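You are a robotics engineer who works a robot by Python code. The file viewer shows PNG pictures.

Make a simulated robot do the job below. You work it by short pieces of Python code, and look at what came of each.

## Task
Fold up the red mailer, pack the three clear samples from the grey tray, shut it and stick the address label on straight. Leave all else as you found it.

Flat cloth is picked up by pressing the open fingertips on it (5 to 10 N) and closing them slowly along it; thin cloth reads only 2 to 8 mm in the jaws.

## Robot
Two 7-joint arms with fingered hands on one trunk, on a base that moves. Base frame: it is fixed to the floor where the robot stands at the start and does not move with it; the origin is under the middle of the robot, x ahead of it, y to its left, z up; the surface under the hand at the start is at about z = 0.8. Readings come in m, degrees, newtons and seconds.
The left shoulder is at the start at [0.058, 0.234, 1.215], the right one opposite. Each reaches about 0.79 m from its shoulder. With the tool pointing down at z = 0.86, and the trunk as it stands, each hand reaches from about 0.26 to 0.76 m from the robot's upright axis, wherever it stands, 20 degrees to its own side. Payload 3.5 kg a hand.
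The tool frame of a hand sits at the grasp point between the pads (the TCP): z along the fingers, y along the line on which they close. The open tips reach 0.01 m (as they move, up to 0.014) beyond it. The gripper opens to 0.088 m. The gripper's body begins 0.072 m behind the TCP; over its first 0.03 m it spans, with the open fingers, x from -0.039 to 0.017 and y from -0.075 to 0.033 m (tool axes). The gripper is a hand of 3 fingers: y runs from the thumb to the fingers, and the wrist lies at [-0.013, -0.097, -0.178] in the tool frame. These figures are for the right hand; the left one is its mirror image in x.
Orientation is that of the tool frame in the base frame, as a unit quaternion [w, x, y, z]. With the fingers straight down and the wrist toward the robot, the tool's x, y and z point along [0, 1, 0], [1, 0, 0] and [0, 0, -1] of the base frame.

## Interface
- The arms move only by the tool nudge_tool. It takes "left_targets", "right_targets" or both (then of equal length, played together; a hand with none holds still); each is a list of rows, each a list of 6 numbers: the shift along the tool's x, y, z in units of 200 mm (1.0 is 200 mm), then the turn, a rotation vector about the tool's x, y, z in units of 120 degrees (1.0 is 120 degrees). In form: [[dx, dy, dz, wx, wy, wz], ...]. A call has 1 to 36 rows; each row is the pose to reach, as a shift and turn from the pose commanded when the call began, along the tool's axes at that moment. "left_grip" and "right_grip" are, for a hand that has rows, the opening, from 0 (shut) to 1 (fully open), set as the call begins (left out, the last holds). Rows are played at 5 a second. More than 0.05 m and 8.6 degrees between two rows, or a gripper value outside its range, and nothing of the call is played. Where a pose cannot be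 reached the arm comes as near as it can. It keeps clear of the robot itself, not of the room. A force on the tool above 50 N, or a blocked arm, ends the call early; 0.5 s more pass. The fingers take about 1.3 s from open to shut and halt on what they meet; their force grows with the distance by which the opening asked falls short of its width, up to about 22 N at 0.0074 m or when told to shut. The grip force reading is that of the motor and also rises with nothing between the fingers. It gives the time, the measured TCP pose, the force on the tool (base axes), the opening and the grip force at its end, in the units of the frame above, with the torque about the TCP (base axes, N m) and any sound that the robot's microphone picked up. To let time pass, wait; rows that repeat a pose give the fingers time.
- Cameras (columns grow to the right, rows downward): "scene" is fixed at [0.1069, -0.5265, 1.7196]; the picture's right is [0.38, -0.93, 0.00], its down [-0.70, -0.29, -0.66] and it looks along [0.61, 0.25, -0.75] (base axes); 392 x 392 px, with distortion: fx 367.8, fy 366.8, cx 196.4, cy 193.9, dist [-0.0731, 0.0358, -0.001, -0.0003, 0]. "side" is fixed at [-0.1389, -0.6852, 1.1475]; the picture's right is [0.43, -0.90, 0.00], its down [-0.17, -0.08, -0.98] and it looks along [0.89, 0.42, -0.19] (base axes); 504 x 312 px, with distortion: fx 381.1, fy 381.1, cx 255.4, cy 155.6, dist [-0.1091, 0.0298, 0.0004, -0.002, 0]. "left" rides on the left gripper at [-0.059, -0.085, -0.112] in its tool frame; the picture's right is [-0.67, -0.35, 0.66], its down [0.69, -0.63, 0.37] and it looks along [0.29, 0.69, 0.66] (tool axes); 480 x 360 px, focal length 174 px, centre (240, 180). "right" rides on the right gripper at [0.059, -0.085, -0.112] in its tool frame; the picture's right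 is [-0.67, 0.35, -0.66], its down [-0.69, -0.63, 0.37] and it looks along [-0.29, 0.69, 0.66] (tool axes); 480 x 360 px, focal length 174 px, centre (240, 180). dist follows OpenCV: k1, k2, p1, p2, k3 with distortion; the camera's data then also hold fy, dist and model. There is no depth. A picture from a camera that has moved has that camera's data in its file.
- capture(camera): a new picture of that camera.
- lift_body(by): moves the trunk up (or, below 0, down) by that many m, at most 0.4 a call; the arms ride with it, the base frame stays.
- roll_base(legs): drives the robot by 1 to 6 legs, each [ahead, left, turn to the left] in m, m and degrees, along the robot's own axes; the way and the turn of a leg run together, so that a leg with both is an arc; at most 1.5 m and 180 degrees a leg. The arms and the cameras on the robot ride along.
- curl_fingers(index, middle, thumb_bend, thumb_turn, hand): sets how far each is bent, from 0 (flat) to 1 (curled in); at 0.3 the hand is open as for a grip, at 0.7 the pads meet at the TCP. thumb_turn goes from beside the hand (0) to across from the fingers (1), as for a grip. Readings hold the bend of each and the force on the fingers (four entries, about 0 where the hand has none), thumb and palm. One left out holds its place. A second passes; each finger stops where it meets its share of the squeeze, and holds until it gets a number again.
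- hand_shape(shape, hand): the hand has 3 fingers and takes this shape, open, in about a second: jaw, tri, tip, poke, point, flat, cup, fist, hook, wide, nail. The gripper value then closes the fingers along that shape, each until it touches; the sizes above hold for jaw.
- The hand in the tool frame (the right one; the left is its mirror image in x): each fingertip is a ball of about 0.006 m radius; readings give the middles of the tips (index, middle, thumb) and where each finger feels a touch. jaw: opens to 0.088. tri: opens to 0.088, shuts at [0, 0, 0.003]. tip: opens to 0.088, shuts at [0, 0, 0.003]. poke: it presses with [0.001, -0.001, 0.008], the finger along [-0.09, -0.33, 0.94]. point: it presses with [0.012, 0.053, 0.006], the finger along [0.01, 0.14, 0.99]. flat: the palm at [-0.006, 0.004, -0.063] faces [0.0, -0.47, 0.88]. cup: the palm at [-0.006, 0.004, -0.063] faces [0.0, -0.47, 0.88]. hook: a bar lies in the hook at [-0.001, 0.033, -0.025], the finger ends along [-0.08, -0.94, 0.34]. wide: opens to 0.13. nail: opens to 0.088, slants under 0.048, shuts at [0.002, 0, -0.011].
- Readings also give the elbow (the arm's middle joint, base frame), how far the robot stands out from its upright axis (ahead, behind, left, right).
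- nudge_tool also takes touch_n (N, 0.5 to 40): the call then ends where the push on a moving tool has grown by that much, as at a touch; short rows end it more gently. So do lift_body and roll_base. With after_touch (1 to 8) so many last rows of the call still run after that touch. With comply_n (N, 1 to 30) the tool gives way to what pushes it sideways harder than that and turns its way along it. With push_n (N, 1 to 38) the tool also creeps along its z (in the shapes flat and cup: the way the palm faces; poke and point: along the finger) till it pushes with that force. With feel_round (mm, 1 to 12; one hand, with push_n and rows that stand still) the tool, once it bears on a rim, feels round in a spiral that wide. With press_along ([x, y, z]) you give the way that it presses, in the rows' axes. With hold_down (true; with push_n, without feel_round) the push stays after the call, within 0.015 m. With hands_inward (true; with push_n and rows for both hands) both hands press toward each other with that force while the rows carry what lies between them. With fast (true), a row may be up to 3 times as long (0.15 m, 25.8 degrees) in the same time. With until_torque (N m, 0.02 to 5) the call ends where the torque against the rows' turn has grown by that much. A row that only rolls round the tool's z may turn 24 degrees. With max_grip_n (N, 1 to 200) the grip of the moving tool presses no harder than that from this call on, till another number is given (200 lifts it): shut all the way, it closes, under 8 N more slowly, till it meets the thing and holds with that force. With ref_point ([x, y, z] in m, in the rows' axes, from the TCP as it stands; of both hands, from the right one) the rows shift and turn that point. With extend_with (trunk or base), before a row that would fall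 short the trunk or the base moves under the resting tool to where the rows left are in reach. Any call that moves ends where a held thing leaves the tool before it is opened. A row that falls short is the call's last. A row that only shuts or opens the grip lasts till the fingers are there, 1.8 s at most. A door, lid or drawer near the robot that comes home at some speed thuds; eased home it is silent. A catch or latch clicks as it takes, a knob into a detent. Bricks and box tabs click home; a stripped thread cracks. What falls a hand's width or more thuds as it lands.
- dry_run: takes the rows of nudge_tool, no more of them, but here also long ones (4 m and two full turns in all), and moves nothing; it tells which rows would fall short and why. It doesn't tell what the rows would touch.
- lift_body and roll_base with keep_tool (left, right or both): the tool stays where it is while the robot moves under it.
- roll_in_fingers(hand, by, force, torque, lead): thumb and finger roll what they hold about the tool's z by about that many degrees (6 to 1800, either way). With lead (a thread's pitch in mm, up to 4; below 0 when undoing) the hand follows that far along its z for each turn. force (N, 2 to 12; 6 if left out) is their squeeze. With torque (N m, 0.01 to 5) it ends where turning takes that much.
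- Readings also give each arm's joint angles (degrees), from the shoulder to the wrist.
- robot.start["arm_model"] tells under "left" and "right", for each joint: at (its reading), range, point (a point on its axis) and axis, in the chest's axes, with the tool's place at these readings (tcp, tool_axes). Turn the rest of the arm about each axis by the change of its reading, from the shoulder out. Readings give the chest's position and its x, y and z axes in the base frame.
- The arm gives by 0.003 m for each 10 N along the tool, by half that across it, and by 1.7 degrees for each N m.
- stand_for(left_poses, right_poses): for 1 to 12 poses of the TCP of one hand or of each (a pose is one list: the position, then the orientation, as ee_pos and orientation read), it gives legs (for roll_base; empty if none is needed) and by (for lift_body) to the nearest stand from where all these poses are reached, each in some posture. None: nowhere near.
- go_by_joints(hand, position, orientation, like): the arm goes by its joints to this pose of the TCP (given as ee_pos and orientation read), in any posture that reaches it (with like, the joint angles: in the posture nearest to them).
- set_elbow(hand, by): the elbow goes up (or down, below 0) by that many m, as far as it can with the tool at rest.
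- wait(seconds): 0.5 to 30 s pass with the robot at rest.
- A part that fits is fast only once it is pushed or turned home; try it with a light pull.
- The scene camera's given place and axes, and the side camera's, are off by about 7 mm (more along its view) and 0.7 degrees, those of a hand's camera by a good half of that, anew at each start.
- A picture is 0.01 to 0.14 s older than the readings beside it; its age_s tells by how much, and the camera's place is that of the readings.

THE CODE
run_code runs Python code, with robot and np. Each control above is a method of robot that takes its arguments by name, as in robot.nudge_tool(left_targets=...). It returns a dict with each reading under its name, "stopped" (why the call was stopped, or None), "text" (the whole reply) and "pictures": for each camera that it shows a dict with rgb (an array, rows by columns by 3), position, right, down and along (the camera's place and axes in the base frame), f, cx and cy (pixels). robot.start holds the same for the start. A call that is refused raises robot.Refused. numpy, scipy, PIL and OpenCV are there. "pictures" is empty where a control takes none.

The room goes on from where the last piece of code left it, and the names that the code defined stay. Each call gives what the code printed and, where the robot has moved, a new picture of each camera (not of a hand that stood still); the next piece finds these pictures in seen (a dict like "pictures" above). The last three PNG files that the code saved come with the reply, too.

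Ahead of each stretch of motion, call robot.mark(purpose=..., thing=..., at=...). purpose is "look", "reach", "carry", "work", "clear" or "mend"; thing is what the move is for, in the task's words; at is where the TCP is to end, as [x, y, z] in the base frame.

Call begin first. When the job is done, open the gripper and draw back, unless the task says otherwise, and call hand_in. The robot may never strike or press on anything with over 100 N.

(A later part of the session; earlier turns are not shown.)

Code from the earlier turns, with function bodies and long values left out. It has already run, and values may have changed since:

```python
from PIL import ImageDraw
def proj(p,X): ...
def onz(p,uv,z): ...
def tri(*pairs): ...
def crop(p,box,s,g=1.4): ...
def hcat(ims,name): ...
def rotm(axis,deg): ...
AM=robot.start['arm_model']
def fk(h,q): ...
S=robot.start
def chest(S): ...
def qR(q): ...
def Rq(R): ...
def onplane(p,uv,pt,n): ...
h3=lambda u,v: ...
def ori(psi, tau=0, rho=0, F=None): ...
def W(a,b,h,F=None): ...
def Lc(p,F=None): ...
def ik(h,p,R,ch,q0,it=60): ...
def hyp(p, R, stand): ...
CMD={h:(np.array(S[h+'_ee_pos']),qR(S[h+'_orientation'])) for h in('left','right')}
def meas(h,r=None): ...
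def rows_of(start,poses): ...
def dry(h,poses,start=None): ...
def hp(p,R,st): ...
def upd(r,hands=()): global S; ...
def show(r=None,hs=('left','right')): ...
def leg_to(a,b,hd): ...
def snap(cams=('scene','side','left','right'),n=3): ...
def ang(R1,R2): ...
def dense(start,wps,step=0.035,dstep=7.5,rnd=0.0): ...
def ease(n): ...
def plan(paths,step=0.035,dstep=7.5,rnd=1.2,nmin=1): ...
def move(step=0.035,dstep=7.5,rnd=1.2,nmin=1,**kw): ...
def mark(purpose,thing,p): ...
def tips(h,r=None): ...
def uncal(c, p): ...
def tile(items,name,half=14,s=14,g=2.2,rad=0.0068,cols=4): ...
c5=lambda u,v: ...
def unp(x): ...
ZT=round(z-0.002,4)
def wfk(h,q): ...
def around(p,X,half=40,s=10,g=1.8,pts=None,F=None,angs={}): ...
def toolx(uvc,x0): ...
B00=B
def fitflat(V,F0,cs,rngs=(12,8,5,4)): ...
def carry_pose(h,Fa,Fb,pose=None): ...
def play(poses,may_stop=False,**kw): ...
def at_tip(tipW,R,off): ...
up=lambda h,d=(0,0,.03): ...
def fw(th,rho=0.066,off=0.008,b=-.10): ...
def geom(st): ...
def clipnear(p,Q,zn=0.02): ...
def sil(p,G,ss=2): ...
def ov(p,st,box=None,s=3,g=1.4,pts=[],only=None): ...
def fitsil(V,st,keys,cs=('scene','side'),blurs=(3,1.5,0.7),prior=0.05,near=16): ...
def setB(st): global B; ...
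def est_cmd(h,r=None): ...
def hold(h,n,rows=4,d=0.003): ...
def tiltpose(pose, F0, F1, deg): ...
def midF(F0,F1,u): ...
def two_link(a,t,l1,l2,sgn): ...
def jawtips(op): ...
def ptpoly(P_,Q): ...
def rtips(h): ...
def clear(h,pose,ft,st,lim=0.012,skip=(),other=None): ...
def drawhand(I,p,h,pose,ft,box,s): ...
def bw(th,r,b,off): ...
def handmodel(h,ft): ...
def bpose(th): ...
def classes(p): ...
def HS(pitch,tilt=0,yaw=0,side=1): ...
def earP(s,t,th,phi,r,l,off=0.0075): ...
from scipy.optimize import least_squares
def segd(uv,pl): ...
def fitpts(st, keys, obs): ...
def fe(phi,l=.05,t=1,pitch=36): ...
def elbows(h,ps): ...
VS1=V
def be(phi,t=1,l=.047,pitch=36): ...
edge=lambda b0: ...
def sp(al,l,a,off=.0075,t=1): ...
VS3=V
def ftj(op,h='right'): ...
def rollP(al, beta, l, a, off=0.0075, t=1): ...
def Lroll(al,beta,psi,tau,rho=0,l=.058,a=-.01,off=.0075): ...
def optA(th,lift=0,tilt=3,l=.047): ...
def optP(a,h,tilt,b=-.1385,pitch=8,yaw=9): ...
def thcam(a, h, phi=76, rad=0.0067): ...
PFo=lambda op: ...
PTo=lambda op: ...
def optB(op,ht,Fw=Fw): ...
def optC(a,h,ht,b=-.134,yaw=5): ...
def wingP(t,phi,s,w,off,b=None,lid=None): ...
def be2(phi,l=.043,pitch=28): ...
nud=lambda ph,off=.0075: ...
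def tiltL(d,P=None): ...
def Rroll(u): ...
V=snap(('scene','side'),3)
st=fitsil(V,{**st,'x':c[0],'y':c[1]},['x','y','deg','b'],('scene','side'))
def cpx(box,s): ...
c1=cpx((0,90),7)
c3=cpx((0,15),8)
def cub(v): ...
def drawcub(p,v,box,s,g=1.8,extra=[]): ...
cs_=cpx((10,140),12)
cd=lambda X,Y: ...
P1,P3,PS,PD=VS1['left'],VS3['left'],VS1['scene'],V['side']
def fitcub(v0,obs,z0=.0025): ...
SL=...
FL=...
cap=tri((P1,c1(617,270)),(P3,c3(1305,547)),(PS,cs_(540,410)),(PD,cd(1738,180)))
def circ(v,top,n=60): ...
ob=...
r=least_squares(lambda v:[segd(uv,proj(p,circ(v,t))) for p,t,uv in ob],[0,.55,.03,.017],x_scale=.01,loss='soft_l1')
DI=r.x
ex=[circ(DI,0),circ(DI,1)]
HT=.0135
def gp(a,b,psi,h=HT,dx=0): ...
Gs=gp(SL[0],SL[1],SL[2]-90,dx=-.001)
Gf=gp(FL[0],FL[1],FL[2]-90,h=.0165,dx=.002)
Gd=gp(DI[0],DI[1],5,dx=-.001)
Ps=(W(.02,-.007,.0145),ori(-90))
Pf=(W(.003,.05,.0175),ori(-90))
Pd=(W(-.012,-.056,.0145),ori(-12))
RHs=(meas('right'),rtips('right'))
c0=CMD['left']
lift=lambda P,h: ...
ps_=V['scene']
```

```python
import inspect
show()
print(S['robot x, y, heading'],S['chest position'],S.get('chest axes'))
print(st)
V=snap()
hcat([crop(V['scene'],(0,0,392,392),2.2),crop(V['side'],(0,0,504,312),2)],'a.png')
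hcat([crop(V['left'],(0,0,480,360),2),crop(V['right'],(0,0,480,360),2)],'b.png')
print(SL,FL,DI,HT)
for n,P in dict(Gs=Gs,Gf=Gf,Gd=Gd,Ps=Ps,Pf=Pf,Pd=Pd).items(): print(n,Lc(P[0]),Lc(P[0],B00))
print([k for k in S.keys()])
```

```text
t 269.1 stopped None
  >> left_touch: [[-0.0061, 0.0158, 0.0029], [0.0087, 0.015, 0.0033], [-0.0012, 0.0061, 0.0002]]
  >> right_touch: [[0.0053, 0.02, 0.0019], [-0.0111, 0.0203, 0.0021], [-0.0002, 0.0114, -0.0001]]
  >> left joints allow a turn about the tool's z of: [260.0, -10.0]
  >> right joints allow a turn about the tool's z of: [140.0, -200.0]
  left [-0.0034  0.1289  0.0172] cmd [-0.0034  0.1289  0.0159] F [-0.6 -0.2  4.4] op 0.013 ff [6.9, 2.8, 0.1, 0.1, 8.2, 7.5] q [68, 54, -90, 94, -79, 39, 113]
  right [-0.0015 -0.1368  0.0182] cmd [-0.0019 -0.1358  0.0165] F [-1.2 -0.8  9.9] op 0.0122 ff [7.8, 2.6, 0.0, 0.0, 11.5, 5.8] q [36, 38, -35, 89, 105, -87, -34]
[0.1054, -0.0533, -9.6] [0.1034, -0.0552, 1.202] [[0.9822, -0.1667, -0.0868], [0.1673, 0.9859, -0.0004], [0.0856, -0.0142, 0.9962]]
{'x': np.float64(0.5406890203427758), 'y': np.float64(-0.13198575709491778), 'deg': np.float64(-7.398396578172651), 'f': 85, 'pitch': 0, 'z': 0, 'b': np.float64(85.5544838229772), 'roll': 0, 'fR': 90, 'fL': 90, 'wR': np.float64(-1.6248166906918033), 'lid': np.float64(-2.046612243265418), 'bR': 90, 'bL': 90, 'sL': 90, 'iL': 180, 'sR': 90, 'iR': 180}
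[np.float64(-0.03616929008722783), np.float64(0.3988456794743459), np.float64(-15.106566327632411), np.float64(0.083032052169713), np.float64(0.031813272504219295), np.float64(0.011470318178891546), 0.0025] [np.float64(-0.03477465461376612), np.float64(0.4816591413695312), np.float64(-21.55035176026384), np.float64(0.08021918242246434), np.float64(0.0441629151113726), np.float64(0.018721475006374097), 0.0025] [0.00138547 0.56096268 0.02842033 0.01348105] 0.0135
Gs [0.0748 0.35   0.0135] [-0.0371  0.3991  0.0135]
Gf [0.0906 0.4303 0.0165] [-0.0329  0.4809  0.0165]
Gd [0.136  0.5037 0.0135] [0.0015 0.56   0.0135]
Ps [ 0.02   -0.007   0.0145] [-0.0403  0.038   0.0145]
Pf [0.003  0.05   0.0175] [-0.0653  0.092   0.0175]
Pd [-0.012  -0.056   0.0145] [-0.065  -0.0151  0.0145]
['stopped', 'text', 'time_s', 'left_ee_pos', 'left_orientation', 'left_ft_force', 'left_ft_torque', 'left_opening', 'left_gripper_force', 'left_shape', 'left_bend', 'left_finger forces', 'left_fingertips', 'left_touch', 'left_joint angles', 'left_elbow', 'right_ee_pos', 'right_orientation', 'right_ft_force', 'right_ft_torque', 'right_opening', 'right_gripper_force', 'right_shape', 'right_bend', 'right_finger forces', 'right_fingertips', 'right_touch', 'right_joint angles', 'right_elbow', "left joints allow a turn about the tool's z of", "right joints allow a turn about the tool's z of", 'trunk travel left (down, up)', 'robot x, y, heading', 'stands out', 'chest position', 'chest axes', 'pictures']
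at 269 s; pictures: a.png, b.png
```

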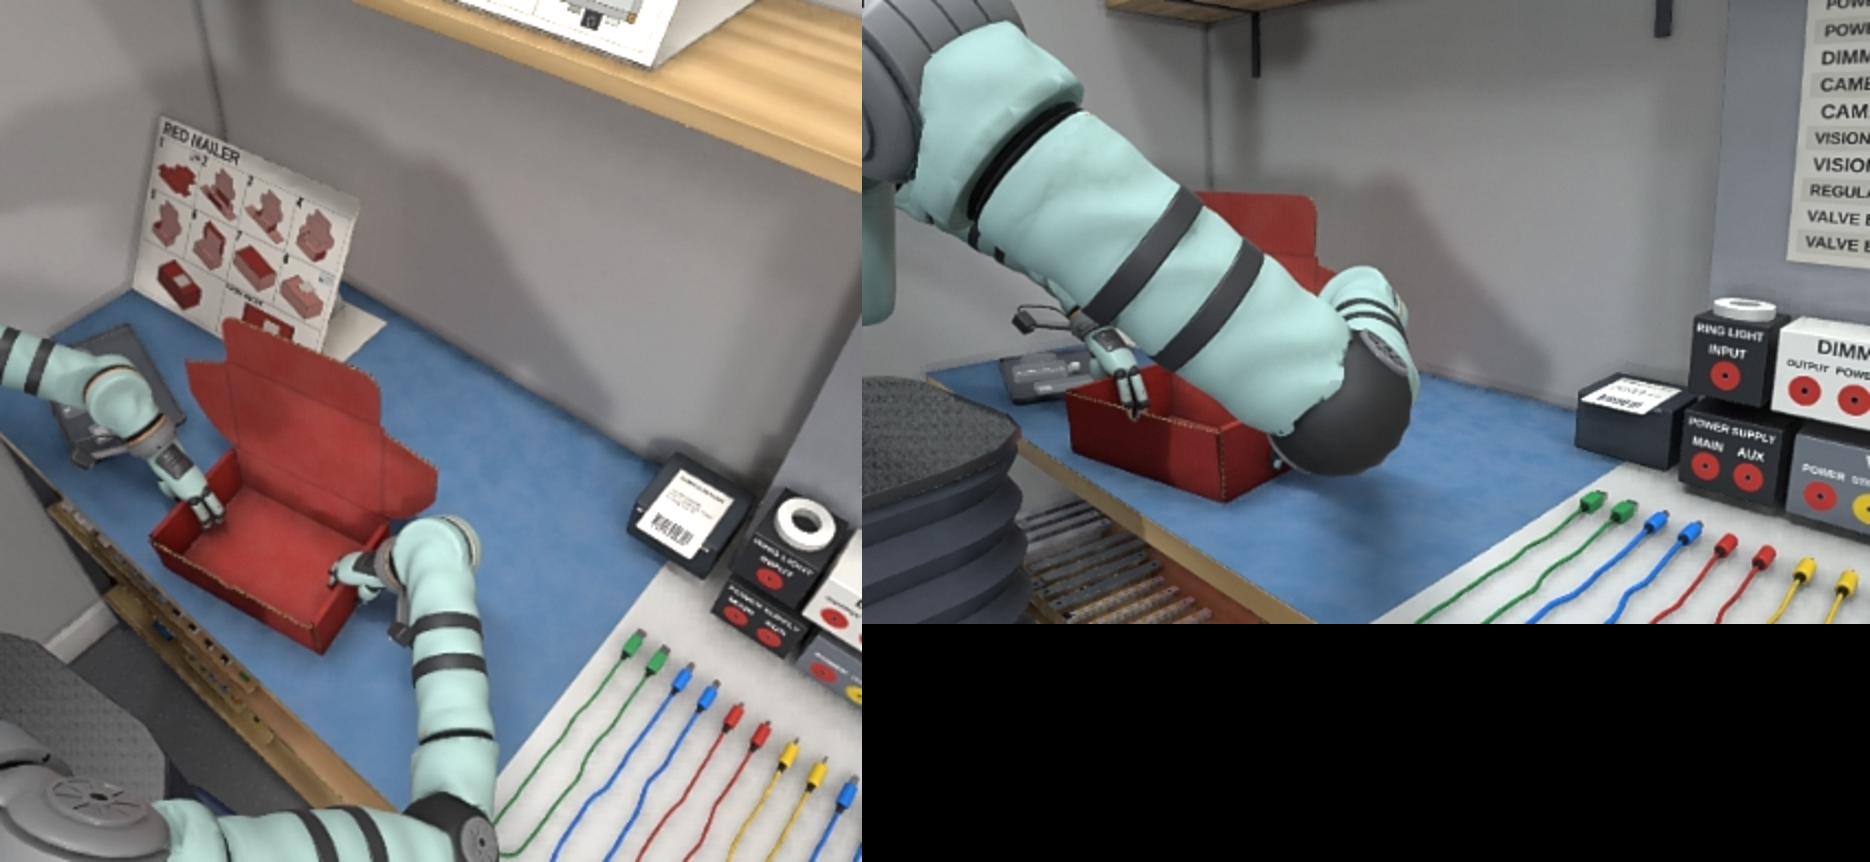

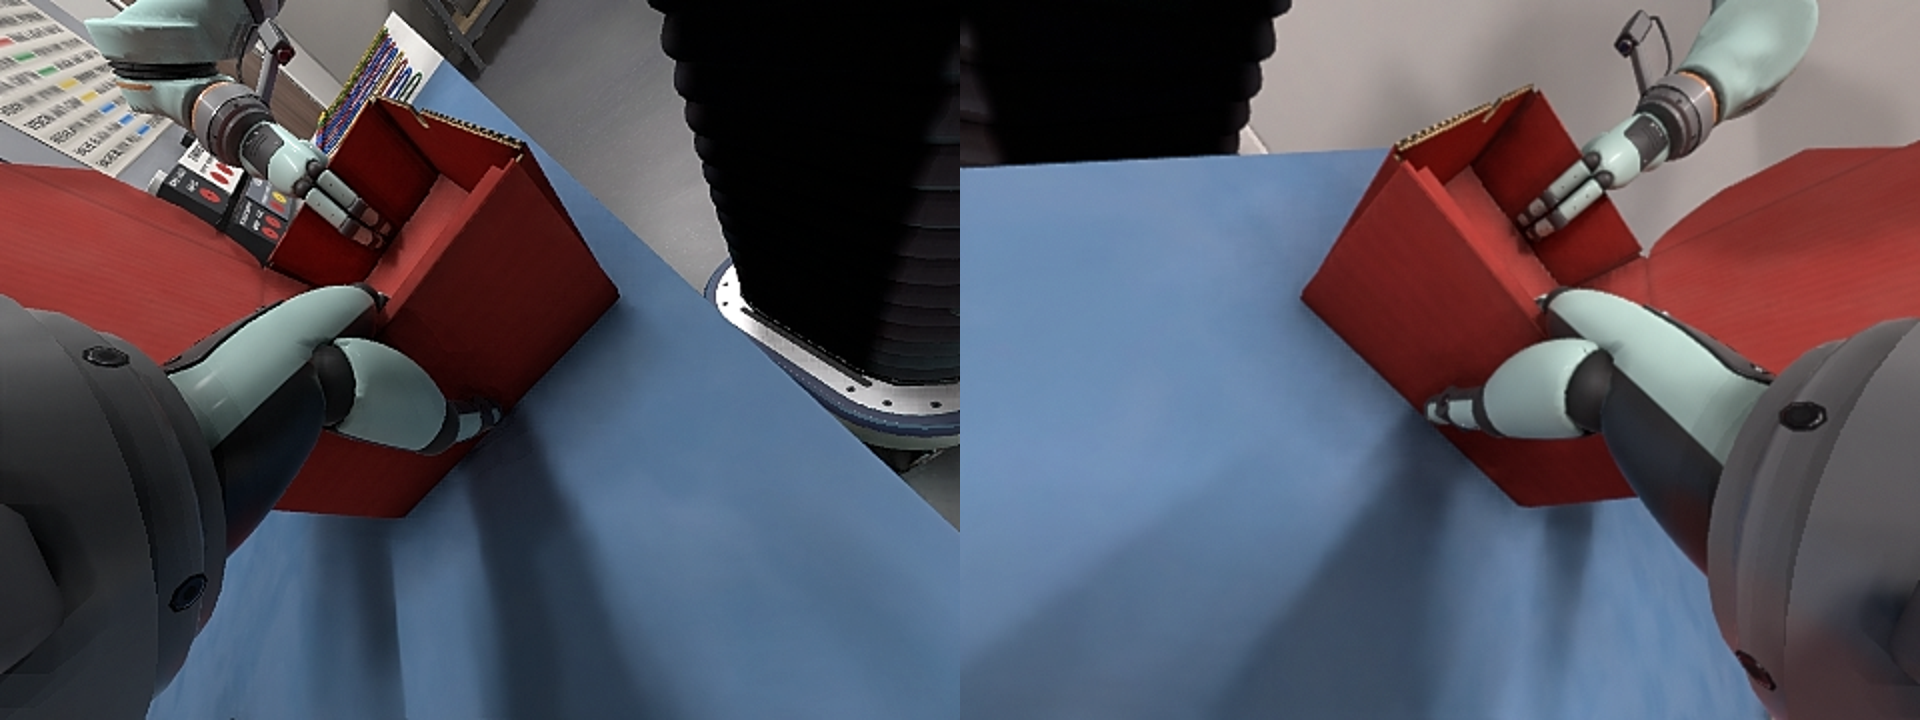

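```python
pl=lambda P:list(map(float,np.r_[P[0],Rq(P[1])]))
print(robot.stand_for(left_poses=[pl(P) for P in (Gs,Gf,lift(Gf,.1),Gd,Ps,Pf,Pd)],right_poses=[pl(CMD['right'])]))
print(dry('left',[lift(CMD['left'],.11),lift(Gf,.11),Gf])['text'])
print(AM['left']['range'])
cp,cR=chest(S);q=np.array(S['left_joint angles']);p,R,pts=wfk('left',q)
print(Lc(pts,B00),np.linalg.norm(pts[3]-pts[1]),np.linalg.norm(pts[5]-pts[3]))
for P in (Gs,Gf,Gd):
    w=P[0]+P[1]@np.array([.013,-.097,-.178]);print(Lc(w,B00),np.linalg.norm(w-pts[1]))
print(S['trunk travel left (down, up)'],S['stands out'])
```

```text
{'stopped': None, 'text': 'legs: [[0.0, 0.075, 0.0]]\nby: -0.2', 'legs': [[0.0, 0.075, 0.0]], 'by': -0.2, 'pictures': {}}
left hand would fall short: row 2, 3 (row 2: the arm is stretched; short by 0.009 m and 1.0 degrees; the last pose is in reach with the trunk moved by -0.15 m; with extend_with the robot looks for a place from which the rows are in reach)
left fingertips at the last pose, as now bent (base frame): [[0.671, 0.273, 0.815], [0.683, 0.264, 0.815], [0.684, 0.285, 0.818]]
[[-66.0, 170.0], [-23.0, 147.0], [-147.0, 147.0], [2.0, 144.0], [-164.0, 164.0], [-164.0, 164.0], [-172.0, 172.0]]
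[[-0.4842  0.176   0.3983]
 [-0.4716  0.2414  0.4085]
 [-0.4125  0.3079  0.3932]
 [-0.2574  0.4448  0.3432]
 [-0.188   0.4012  0.2932]
 [-0.0835  0.2666  0.1998]
 [-0.0802  0.234   0.1557]] 0.302503367226563 0.287295903889636
[0.0007 0.4894 0.1915] 0.5758792944193096
[0.0148 0.5664 0.1945] 0.6228877984219366
[-0.0963  0.5645  0.1915] 0.5406590212615097
[-0.275, 0.179] [0.52, 0.247, 0.492, 0.469]
at 269 s; pictures: scene, side
```

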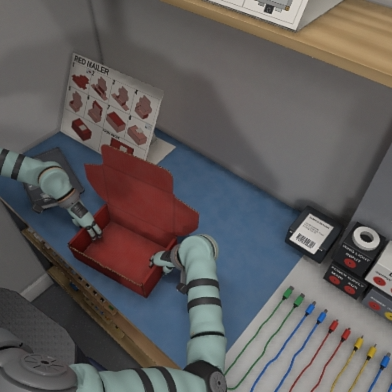

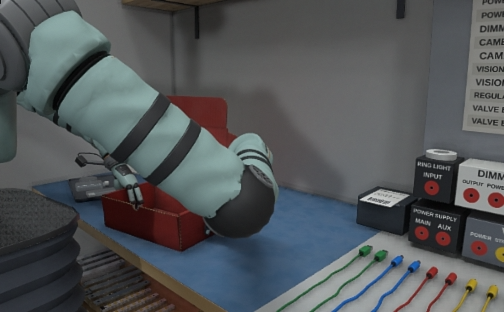

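```python
def gp2(a,b,psi,h,tau=0,rho=0): return (B00.w([a,b,ZT+h]),ori(psi,tau,rho,B00))
Gs=gp2(SL[0],SL[1],SL[2]-90,.0135,0,8)
Ps=(W(.012,-.005,.0145),ori(-90,0,8))
oth=(CMD['right'],rtips('right'))
print('Ps',clear('left',Ps,ftj(.042),st,.025,other=oth))
for tau,rho in((-4,14),(-4,18),(-6,18),(-4,22)):
    Gf=gp2(FL[0]+.004,FL[1]-.0016,FL[2]-90,.0165,tau,rho)
    w=Gf[0]+Gf[1]@np.array([.013,-.097,-.178])
    print(tau,rho,round(np.linalg.norm(w-pts[1]),3),dry('left',[lift(CMD['left'],.11),lift(Gf,.11),Gf])['text'][:170])
    for psi in(-90,-97):
        Pf=(W(.008,.055,.0175),ori(psi,tau,rho));print('   ',psi,clear('left',Pf,ftj(.054),st,.025,other=oth))
```

```text
Ps {'thumbtip/floor': 3, 'indextip/floor': 1, 'middletip/floor': 4, 'cam/f': 25, 'thumbtip/table': 6, 'indextip/table': 4, 'middletip/table': 7, 'index/otherhand': 23, 'indextip/otherhand': 23, 'middle/otherhand': 22, 'middletip/otherhand': 22}
-4 14 0.59 every row is in reach
left fingertips at the last pose, as now bent (base frame): [[0.674, 0.272, 0.812], [0.685, 0.263, 0.816], [0.686, 0.283, 0.817]]
    -90 {'thumbtip/floor': 8, 'indextip/floor': 1, 'middletip/floor': 6, 'cam/f': 20, 'cam/fL': 21, 'thenar/fL': 14, 'thumb/fL': 16, 'thumbtip/fL': 21, 'thenar/bL': 18, 'thumb/bL': 19, 'thumbtip/bL': 20, 'cam/sL': 17, 'thenar/sL': 16, 'thumb/sL': 18, 'thumbtip/sL': 22, 'cam/rL': 17, 'thenar/rL': 10, 'thumb/rL': 12, 'cam/iL': 19, 'thenar/iL': 9, 'thumb/iL': 11, 'thumbtip/iL': 16, 'thumbtip/table': 11, 'indextip/table': 4, 'middletip/table': 9}
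    -97 {'thumbtip/floor': 8, 'indextip/floor': 1, 'middletip/floor': 6, 'cam/fL': 25, 'thenar/fL': 14, 'thumb/fL': 16, 'thumbtip/fL': 22, 'thenar/bL': 14, 'thumb/bL': 16, 'thumbtip/bL': 19, 'cam/sL': 21, 'thenar/sL': 15, 'thumb/sL': 17, 'thumbtip/sL': 22, 'cam/rL': 21, 'thenar/rL': 9, 'thumb/rL': 11, 'cam/iL': 24, 'thenar/iL': 8, 'thumb/iL': 10, 'thumbtip/iL': 15, 'thumbtip/table': 11, 'indextip/table': 4, 'middletip/table': 9}
-4 18 0.584 every row is in reach
left fingertips at the last pose, as now bent (base frame): [[0.674, 0.271, 0.812], [0.685, 0.263, 0.817], [0.686, 0.283, 0.817]]
    -90 {'thumbtip/floor': 8, 'indextip/floor': 1, 'middletip/floor': 6, 'cam/f': 14, 'cam/fL': 15, 'thenar/fL': 13, 'thumb/fL': 15, 'thumbtip/fL': 21, 'thenar/bL': 20, 'thumb/bL': 20, 'thumbtip/bL': 20, 'cam/sL': 12, 'thenar/sL': 16, 'thumb/sL': 18, 'thumbtip/sL': 22, 'cam/rL': 12, 'thenar/rL': 11, 'thumb/rL': 13, 'cam/iL': 15, 'thenar/iL': 9, 'thumb/iL': 11, 'thumbtip/iL': 16, 'thumbtip/table': 11, 'indextip/table': 4, 'middletip/table': 9}
    -97 {'thumbtip/floor': 8, 'indextip/floor': 1, 'middletip/floor': 6, 'cam/f': 20, 'cam/fL': 20, 'thenar/fL': 12, 'thumb/fL': 14, 'thumbtip/fL': 22, 'thenar/bL': 16, 'thumb/bL': 17, 'thumbtip/bL': 19, 'cam/sL': 16, 'thenar/sL': 14, 'thumb/sL': 16, 'thumbtip/sL': 22, 'cam/rL': 16, 'thenar/rL': 9, 'thumb/rL': 11, 'cam/iL': 19, 'thenar/iL': 8, 'thumb/iL': 10, 'thumbtip/iL': 15, 'thumbtip/table': 11, 'indextip/table': 4, 'middletip/table': 9}
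-6 18 0.578 every row is in reach
left fingertips at the last pose, as now bent (base frame): [[0.674, 0.271, 0.811], [0.686, 0.263, 0.816], [0.686, 0.283, 0.817]]
    -90 {'thumbtip/floor': 9, 'indextip/floor': 0, 'middletip/floor': 5, 'cam/f': 15, 'cam/fL': 17, 'thenar/fL': 15, 'thumb/fL': 17, 'thumbtip/fL': 21, 'thenar/bL': 22, 'thumb/bL': 21, 'thumbtip/bL': 21, 'cam/sL': 13, 'thenar/sL': 18, 'thumb/sL': 20, 'thumbtip/sL': 23, 'cam/rL': 14, 'thenar/rL': 12, 'thumb/rL': 14, 'cam/iL': 15, 'thenar/iL': 11, 'thumb/iL': 13, 'thumbtip/iL': 17, 'thumbtip/table': 12, 'indextip/table': 3, 'middletip/table': 8}
    -97 {'thumbtip/floor': 9, 'indextip/floor': 0, 'middletip/floor': 5, 'cam/f': 20, 'cam/fL': 20, 'thenar/fL': 14, 'thumb/fL': 16, 'thumbtip/fL': 22, 'thenar/bL': 18, 'thumb/bL': 19, 'thumbtip/bL': 20, 'cam/sL': 16, 'thenar/sL': 16, 'thumb/sL': 18, 'thumbtip/sL': 23, 'cam/rL': 16, 'thenar/rL': 11, 'thumb/rL': 13, 'cam/iL': 19, 'thenar/iL': 10, 'thumb/iL': 12, 'thumbtip/iL': 16, 'thumbtip/table': 12, 'indextip/table': 3, 'middletip/table': 8}
-4 22 0.58 every row is in reach
left fingertips at the last pose, as now bent (base frame): [[0.674, 0.271, 0.812], [0.685, 0.263, 0.817], [0.686, 0.283, 0.817]]
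    -90 {'thumbtip/floor': 8, 'indextip/floor': 1, 'middletip/floor': 7, 'cam/f': 8, 'cam/fL': 9, 'thenar/fL': 13, 'thumb/fL': 15, 'thumbtip/fL': 20, 'thenar/bL': 22, 'thumb/bL': 21, 'thumbtip/bL': 21, 'cam/sL': 7, 'thenar/sL': 16, 'thumb/sL': 18, 'thumbtip/sL': 22, 'cam/rL': 9, 'thenar/rL': 11, 'thumb/rL': 13, 'cam/iL': 11, 'thenar/iL': 9, 'thumb/iL': 11, 'thumbtip/iL': 16, 'thumbtip/table': 11, 'indextip/table': 4, 'middletip/table': 10}
    -97 {'thumbtip/floor': 8, 'indextip/floor': 1, 'middletip/floor': 7, 'cam/f': 14, 'cam/fL': 15, 'thenar/fL': 11, 'thumb/fL': 13, 'thumbtip/fL': 21, 'thenar/bL': 17, 'thumb/bL': 18, 'thumbtip/bL': 19, 'cam/sL': 11, 'thenar/sL': 14, 'thumb/sL': 16, 'thumbtip/sL': 22, 'cam/rL': 11, 'thenar/rL': 9, 'thumb/rL': 11, 'cam/iL': 15, 'thenar/iL': 7, 'thumb/iL': 9, 'thumbtip/iL': 15, 'thumbtip/table': 11, 'indextip/table': 4, 'middletip/table': 10}
at 269 s; pictures: scene, side
```

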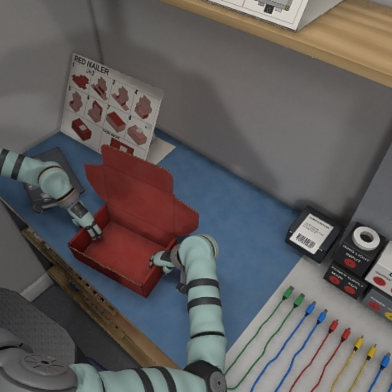

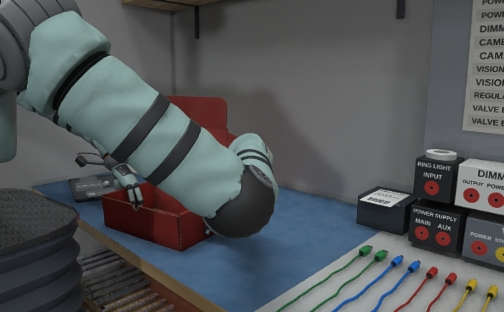

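```python
R0=CMD['left'][1]
A1=(W(-.003,.128,.03),R0);A2=(W(-.003,.132,.108),R0);A3=(W(.01,.24,.112),ori(-102,0,4))
A4=lift(Gs,.085);A5=lift(Gs,.05)
ps=plan({'left':[A1,A2,A3,A4,A5]},step=.03,rnd=.9)['left']
ps=[(W(-.0034,.1285,.019),R0)]+ps
for P in ps: print(Lc(P[0]),clear('left',P,ftj(.053),st,.008))
```

```text
[-0.0034  0.1285  0.019 ] {'indextip/floor': 6, 'middletip/floor': 7, 'palm/sL': 4, 'palm/rL': -1, 'index/rL': 4, 'middle/rL': 5, 'palm/iL': -1, 'index/iL': 4, 'middle/iL': 5}
[-0.0031  0.1285  0.0327] {}
[-0.003   0.1296  0.0608] {}
[-0.0029  0.1319  0.0879] {}
[-0.0015  0.1444  0.1047] {}
[0.0014 0.1687 0.1094] {}
[0.0048 0.1966 0.1104] {}
[0.0088 0.2242 0.111 ] {}
[0.0173 0.25   0.1088] {}
[0.0304 0.274  0.1036] {}
[0.0445 0.2976 0.0978] {}
[0.0587 0.3212 0.092 ] {}
[0.0703 0.3406 0.0823] {}
[0.0757 0.3496 0.0626] {}
[0.0757 0.3496 0.05  ] {}
at 269 s; pictures: none, as the robot has not moved
```

```python
ps=[(W(-.0034,.1285,.0175),R0),(W(-.0034,.1285,.021),R0)]+ps[1:]
mark('reach','clear slide case sample',Gs[0])
play({'left':ps},left_grip=.6);show()
print(S['left_fingertips'])
V=snap()
p=V['left']
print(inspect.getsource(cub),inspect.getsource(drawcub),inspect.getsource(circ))
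hcat([crop(V['scene'],(0,130,200,330),4),crop(V['side'],(20,130,260,280),4)],'a.png')
crop(p,(0,0,480,360),3).save('b.png')
```

```text
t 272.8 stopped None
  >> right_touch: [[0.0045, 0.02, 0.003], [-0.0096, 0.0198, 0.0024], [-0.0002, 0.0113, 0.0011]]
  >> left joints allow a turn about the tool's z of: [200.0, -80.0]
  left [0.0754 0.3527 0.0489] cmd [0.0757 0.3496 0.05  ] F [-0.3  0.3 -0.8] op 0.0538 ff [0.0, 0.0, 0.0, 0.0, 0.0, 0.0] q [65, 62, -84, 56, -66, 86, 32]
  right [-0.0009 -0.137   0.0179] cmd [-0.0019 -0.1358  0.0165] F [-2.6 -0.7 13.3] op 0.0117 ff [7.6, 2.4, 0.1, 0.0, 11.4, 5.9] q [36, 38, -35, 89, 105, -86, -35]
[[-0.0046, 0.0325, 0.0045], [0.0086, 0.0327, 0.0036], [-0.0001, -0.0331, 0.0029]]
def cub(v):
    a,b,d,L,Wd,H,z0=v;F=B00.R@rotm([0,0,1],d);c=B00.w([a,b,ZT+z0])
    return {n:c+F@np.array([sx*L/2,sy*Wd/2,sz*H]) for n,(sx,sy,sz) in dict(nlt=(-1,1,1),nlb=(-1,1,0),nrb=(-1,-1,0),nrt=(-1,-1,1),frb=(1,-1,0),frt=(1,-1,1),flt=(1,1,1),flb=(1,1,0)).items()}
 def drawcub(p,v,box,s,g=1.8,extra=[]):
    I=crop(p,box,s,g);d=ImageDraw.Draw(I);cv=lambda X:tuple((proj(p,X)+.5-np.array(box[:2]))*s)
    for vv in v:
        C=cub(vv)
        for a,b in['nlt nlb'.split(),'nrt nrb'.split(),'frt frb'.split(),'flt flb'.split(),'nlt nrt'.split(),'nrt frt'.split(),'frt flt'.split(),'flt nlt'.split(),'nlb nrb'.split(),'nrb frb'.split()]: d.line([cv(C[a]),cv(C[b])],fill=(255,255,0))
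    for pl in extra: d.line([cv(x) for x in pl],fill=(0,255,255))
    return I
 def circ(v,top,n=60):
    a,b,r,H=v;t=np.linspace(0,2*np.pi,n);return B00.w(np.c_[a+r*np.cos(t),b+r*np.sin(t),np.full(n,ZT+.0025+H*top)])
at 273 s; pictures: scene, left, side, a.png, b.png
```

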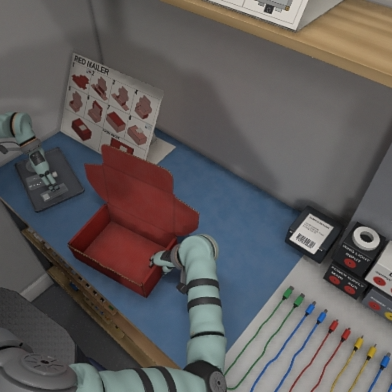

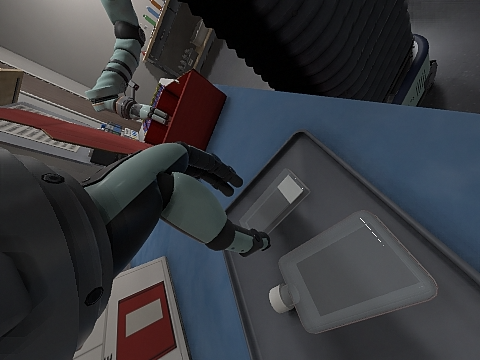

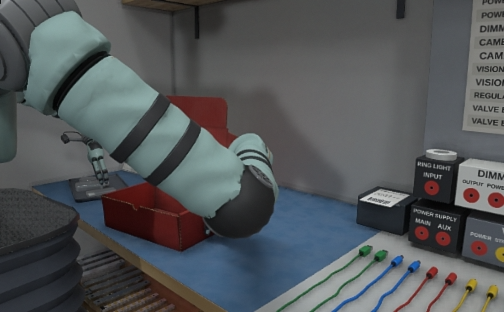

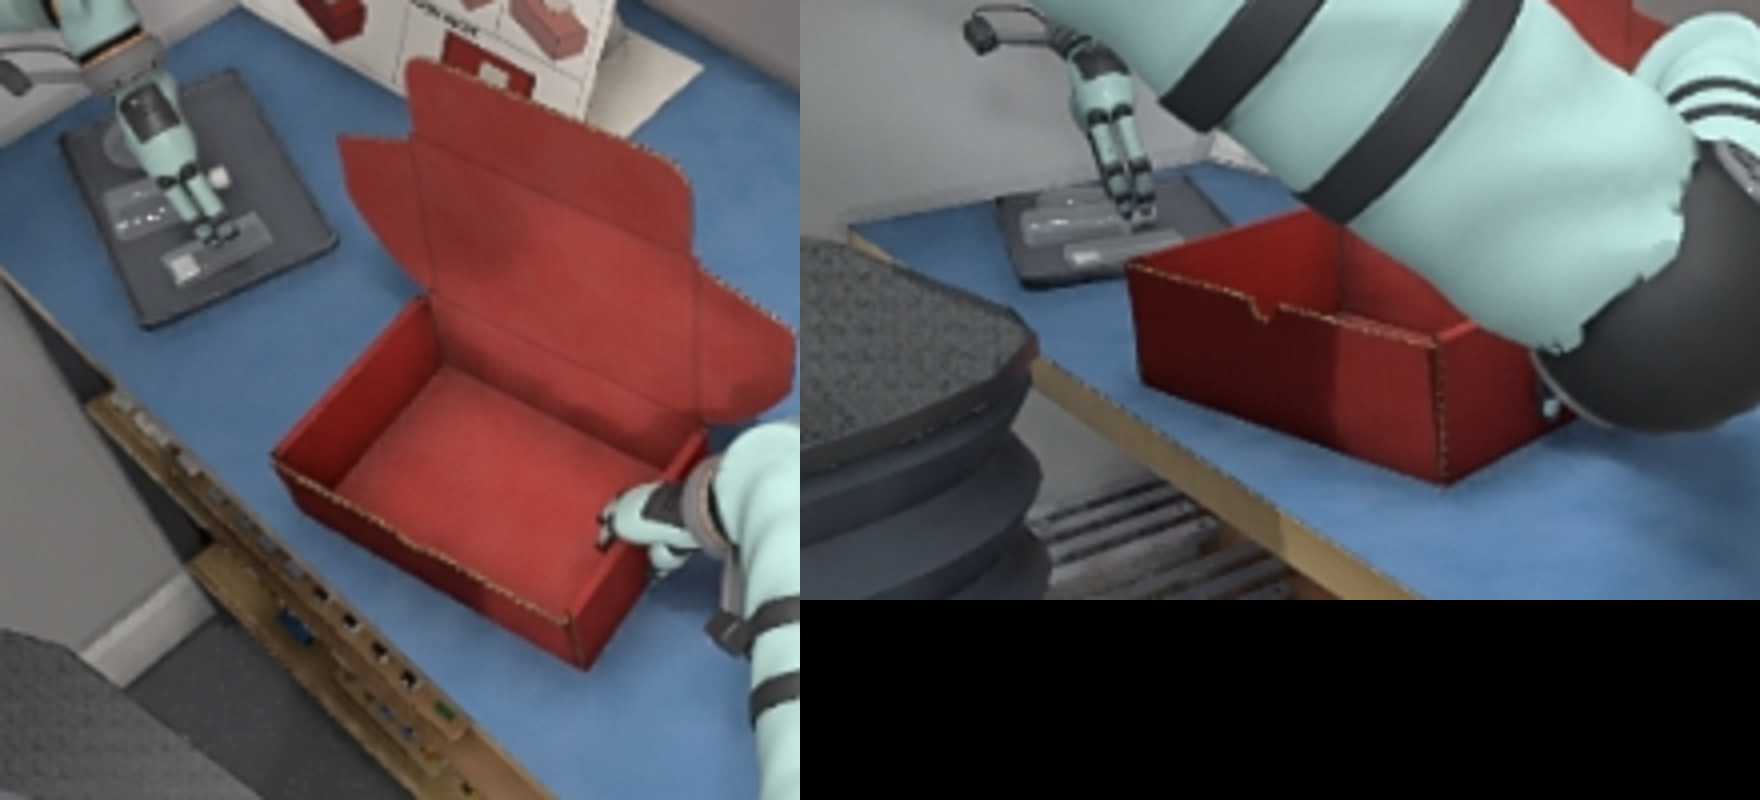

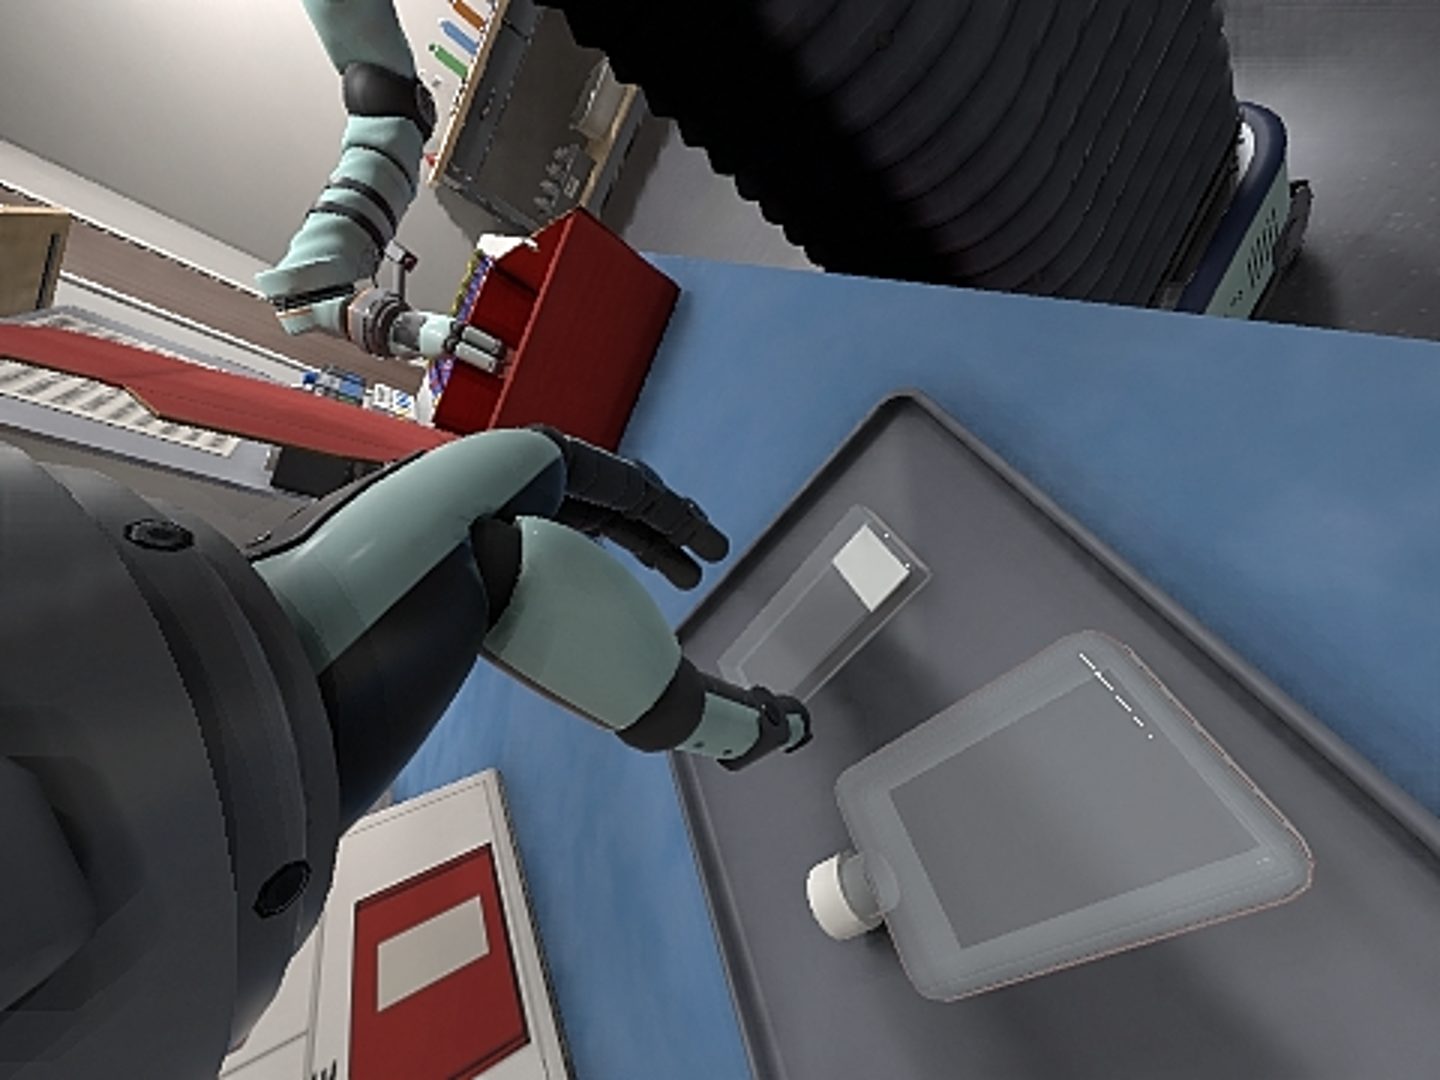

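```python
CARD2=V['left']
drawcub(V['left'],[SL,FL],(200,110,480,360),5,1.6).save('a.png')
print(Lc(meas('left')[0],B00),Lc(CMD['left'][0],B00),Lc(V['left']['position'],B00), ang(meas('left')[1],CMD['left'][1]))
```

```text
[-0.0369  0.4019  0.0489] [-0.0362  0.3988  0.05  ] [-0.0855  0.5081  0.1561] 0.41925361852659704
at 273 s; pictures: a.png
```

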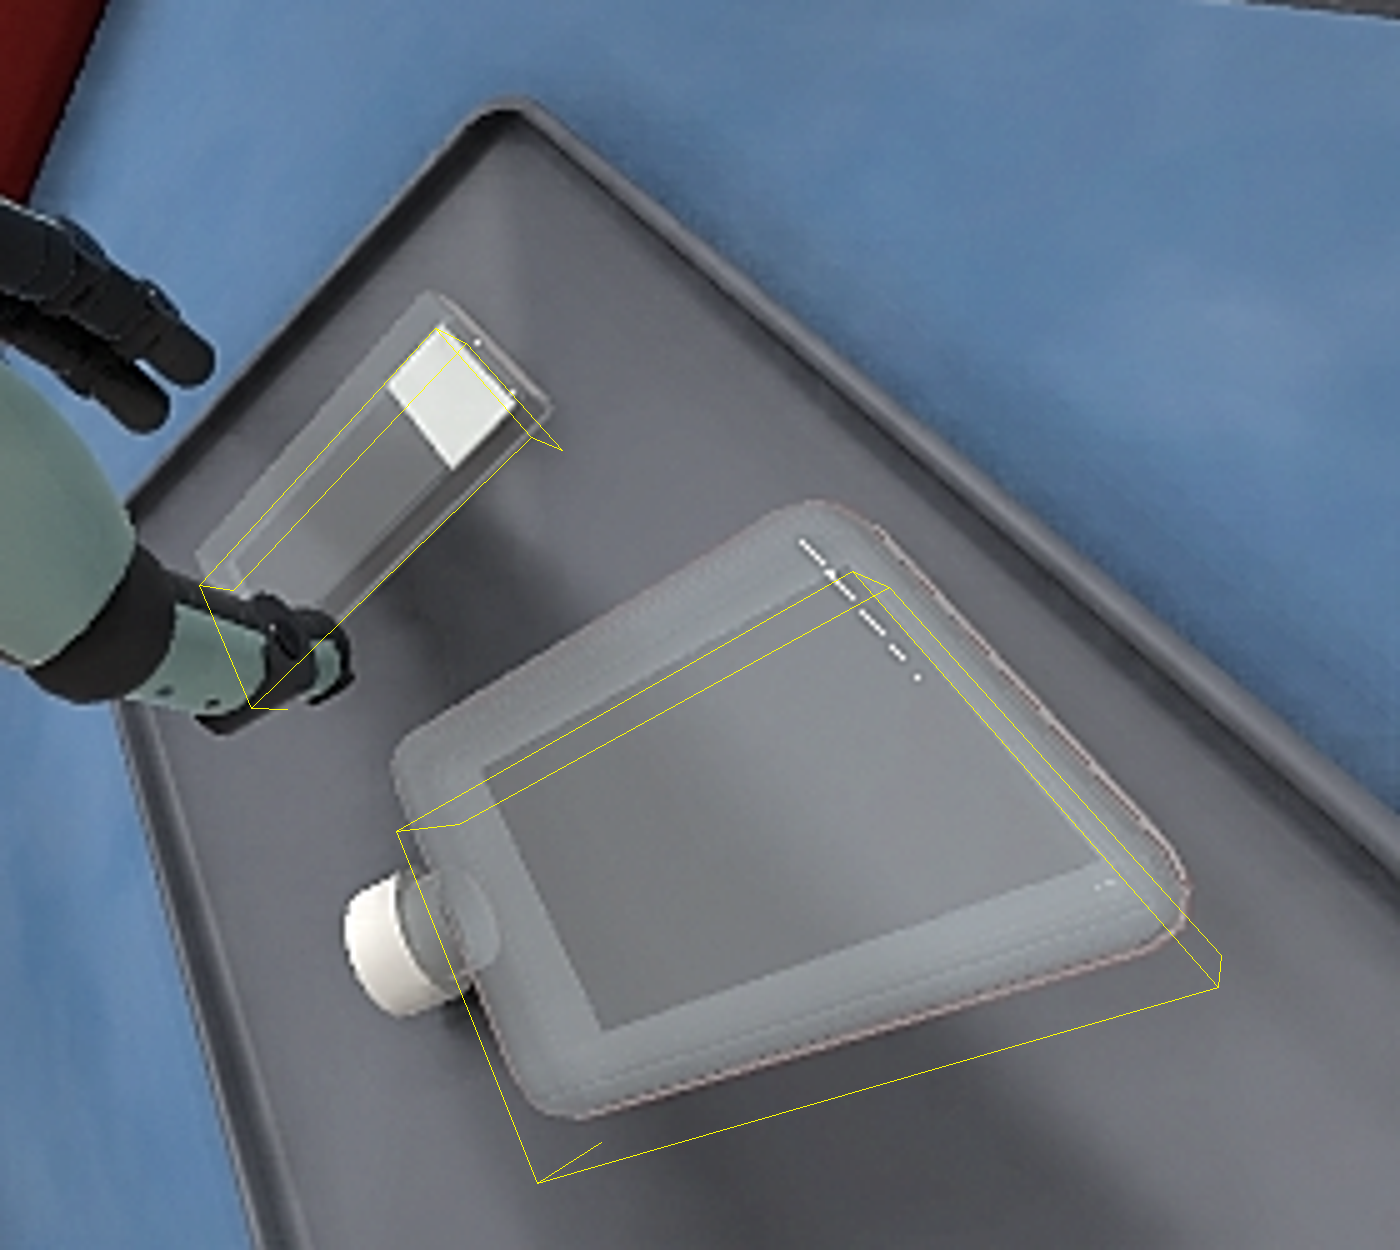

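```python
from scipy.optimize import least_squares
def refit(p,v,obs,box,s,free=(0,1,2)):
    def mk(x):
        w=list(v)
        for i,k in enumerate(free): w[k]=v[k]+x[i]*(1 if k==2 else .001)
        return w
    def res(x):
        C=cub(mk(x));return np.concatenate([(proj(p,C[n])+.5-np.array(box[:2]))-np.array(uv)/s for n,uv in obs.items()]+[.05*np.array(x)])
    r=least_squares(res,np.zeros(len(free)));print(np.round(mk(r.x),4),np.round(r.fun[:2*len(obs)],1));return mk(r.x)
bx=(200,110,480,360)
SL2=refit(V['left'],SL,dict(nrt=(430,286),nlb=(555,412),frt=(191,553)),bx,5)
FL2=refit(V['left'],FL,dict(nrt=(830,482),frt=(383,752),flt=(535,1135),nlt=(1215,935)),bx,5,(0,1,2,3,4))
hcat([drawcub(V['left'],[SL2,FL2],bx,3,1.6),drawcub(V['scene'],[SL2,FL2],(10,140,95,220),10,1.6)],'a.png')
hcat([drawcub(V['side'],[SL2,FL2],(60,160,140,210),10,1.6),drawcub(V['side'],[SL,FL],(60,160,140,210),10,1.6)],'b.png')
# check camera against own fingertips
I=crop(V['left'],(200,160,290,270),8);d=ImageDraw.Draw(I)
for t in tips('left'):
    u,v=(proj(V['left'],t)+.5-np.array([200,160]))*8;d.ellipse([u-4,v-4,u+4,v+4],outline=(255,255,0))
I2=crop(V['scene'],(30,160,80,210),14);d=ImageDraw.Draw(I2)
for t in tips('left'):
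    u,v=(proj(V['scene'],t)+.5-np.array([30,160]))*14;d.ellipse([u-4,v-4,u+4,v+4],outline=(255,255,0))
hcat([I,I2],'c.png')
```

```text
[-4.19000e-02  3.92600e-01 -1.53142e+01  8.30000e-02  3.18000e-02
  1.15000e-02  2.50000e-03] [-0.1  1.2 -0.4 -0.5  1.3 -0.6]
[-4.07000e-02  4.76000e-01 -2.26529e+01  8.08000e-02  5.08000e-02
  1.87000e-02  2.50000e-03] [-1.2  1.1  0.   0.  -0.2 -0.8  1.  -0.2]
at 273 s; pictures: a.png, b.png, c.png
```

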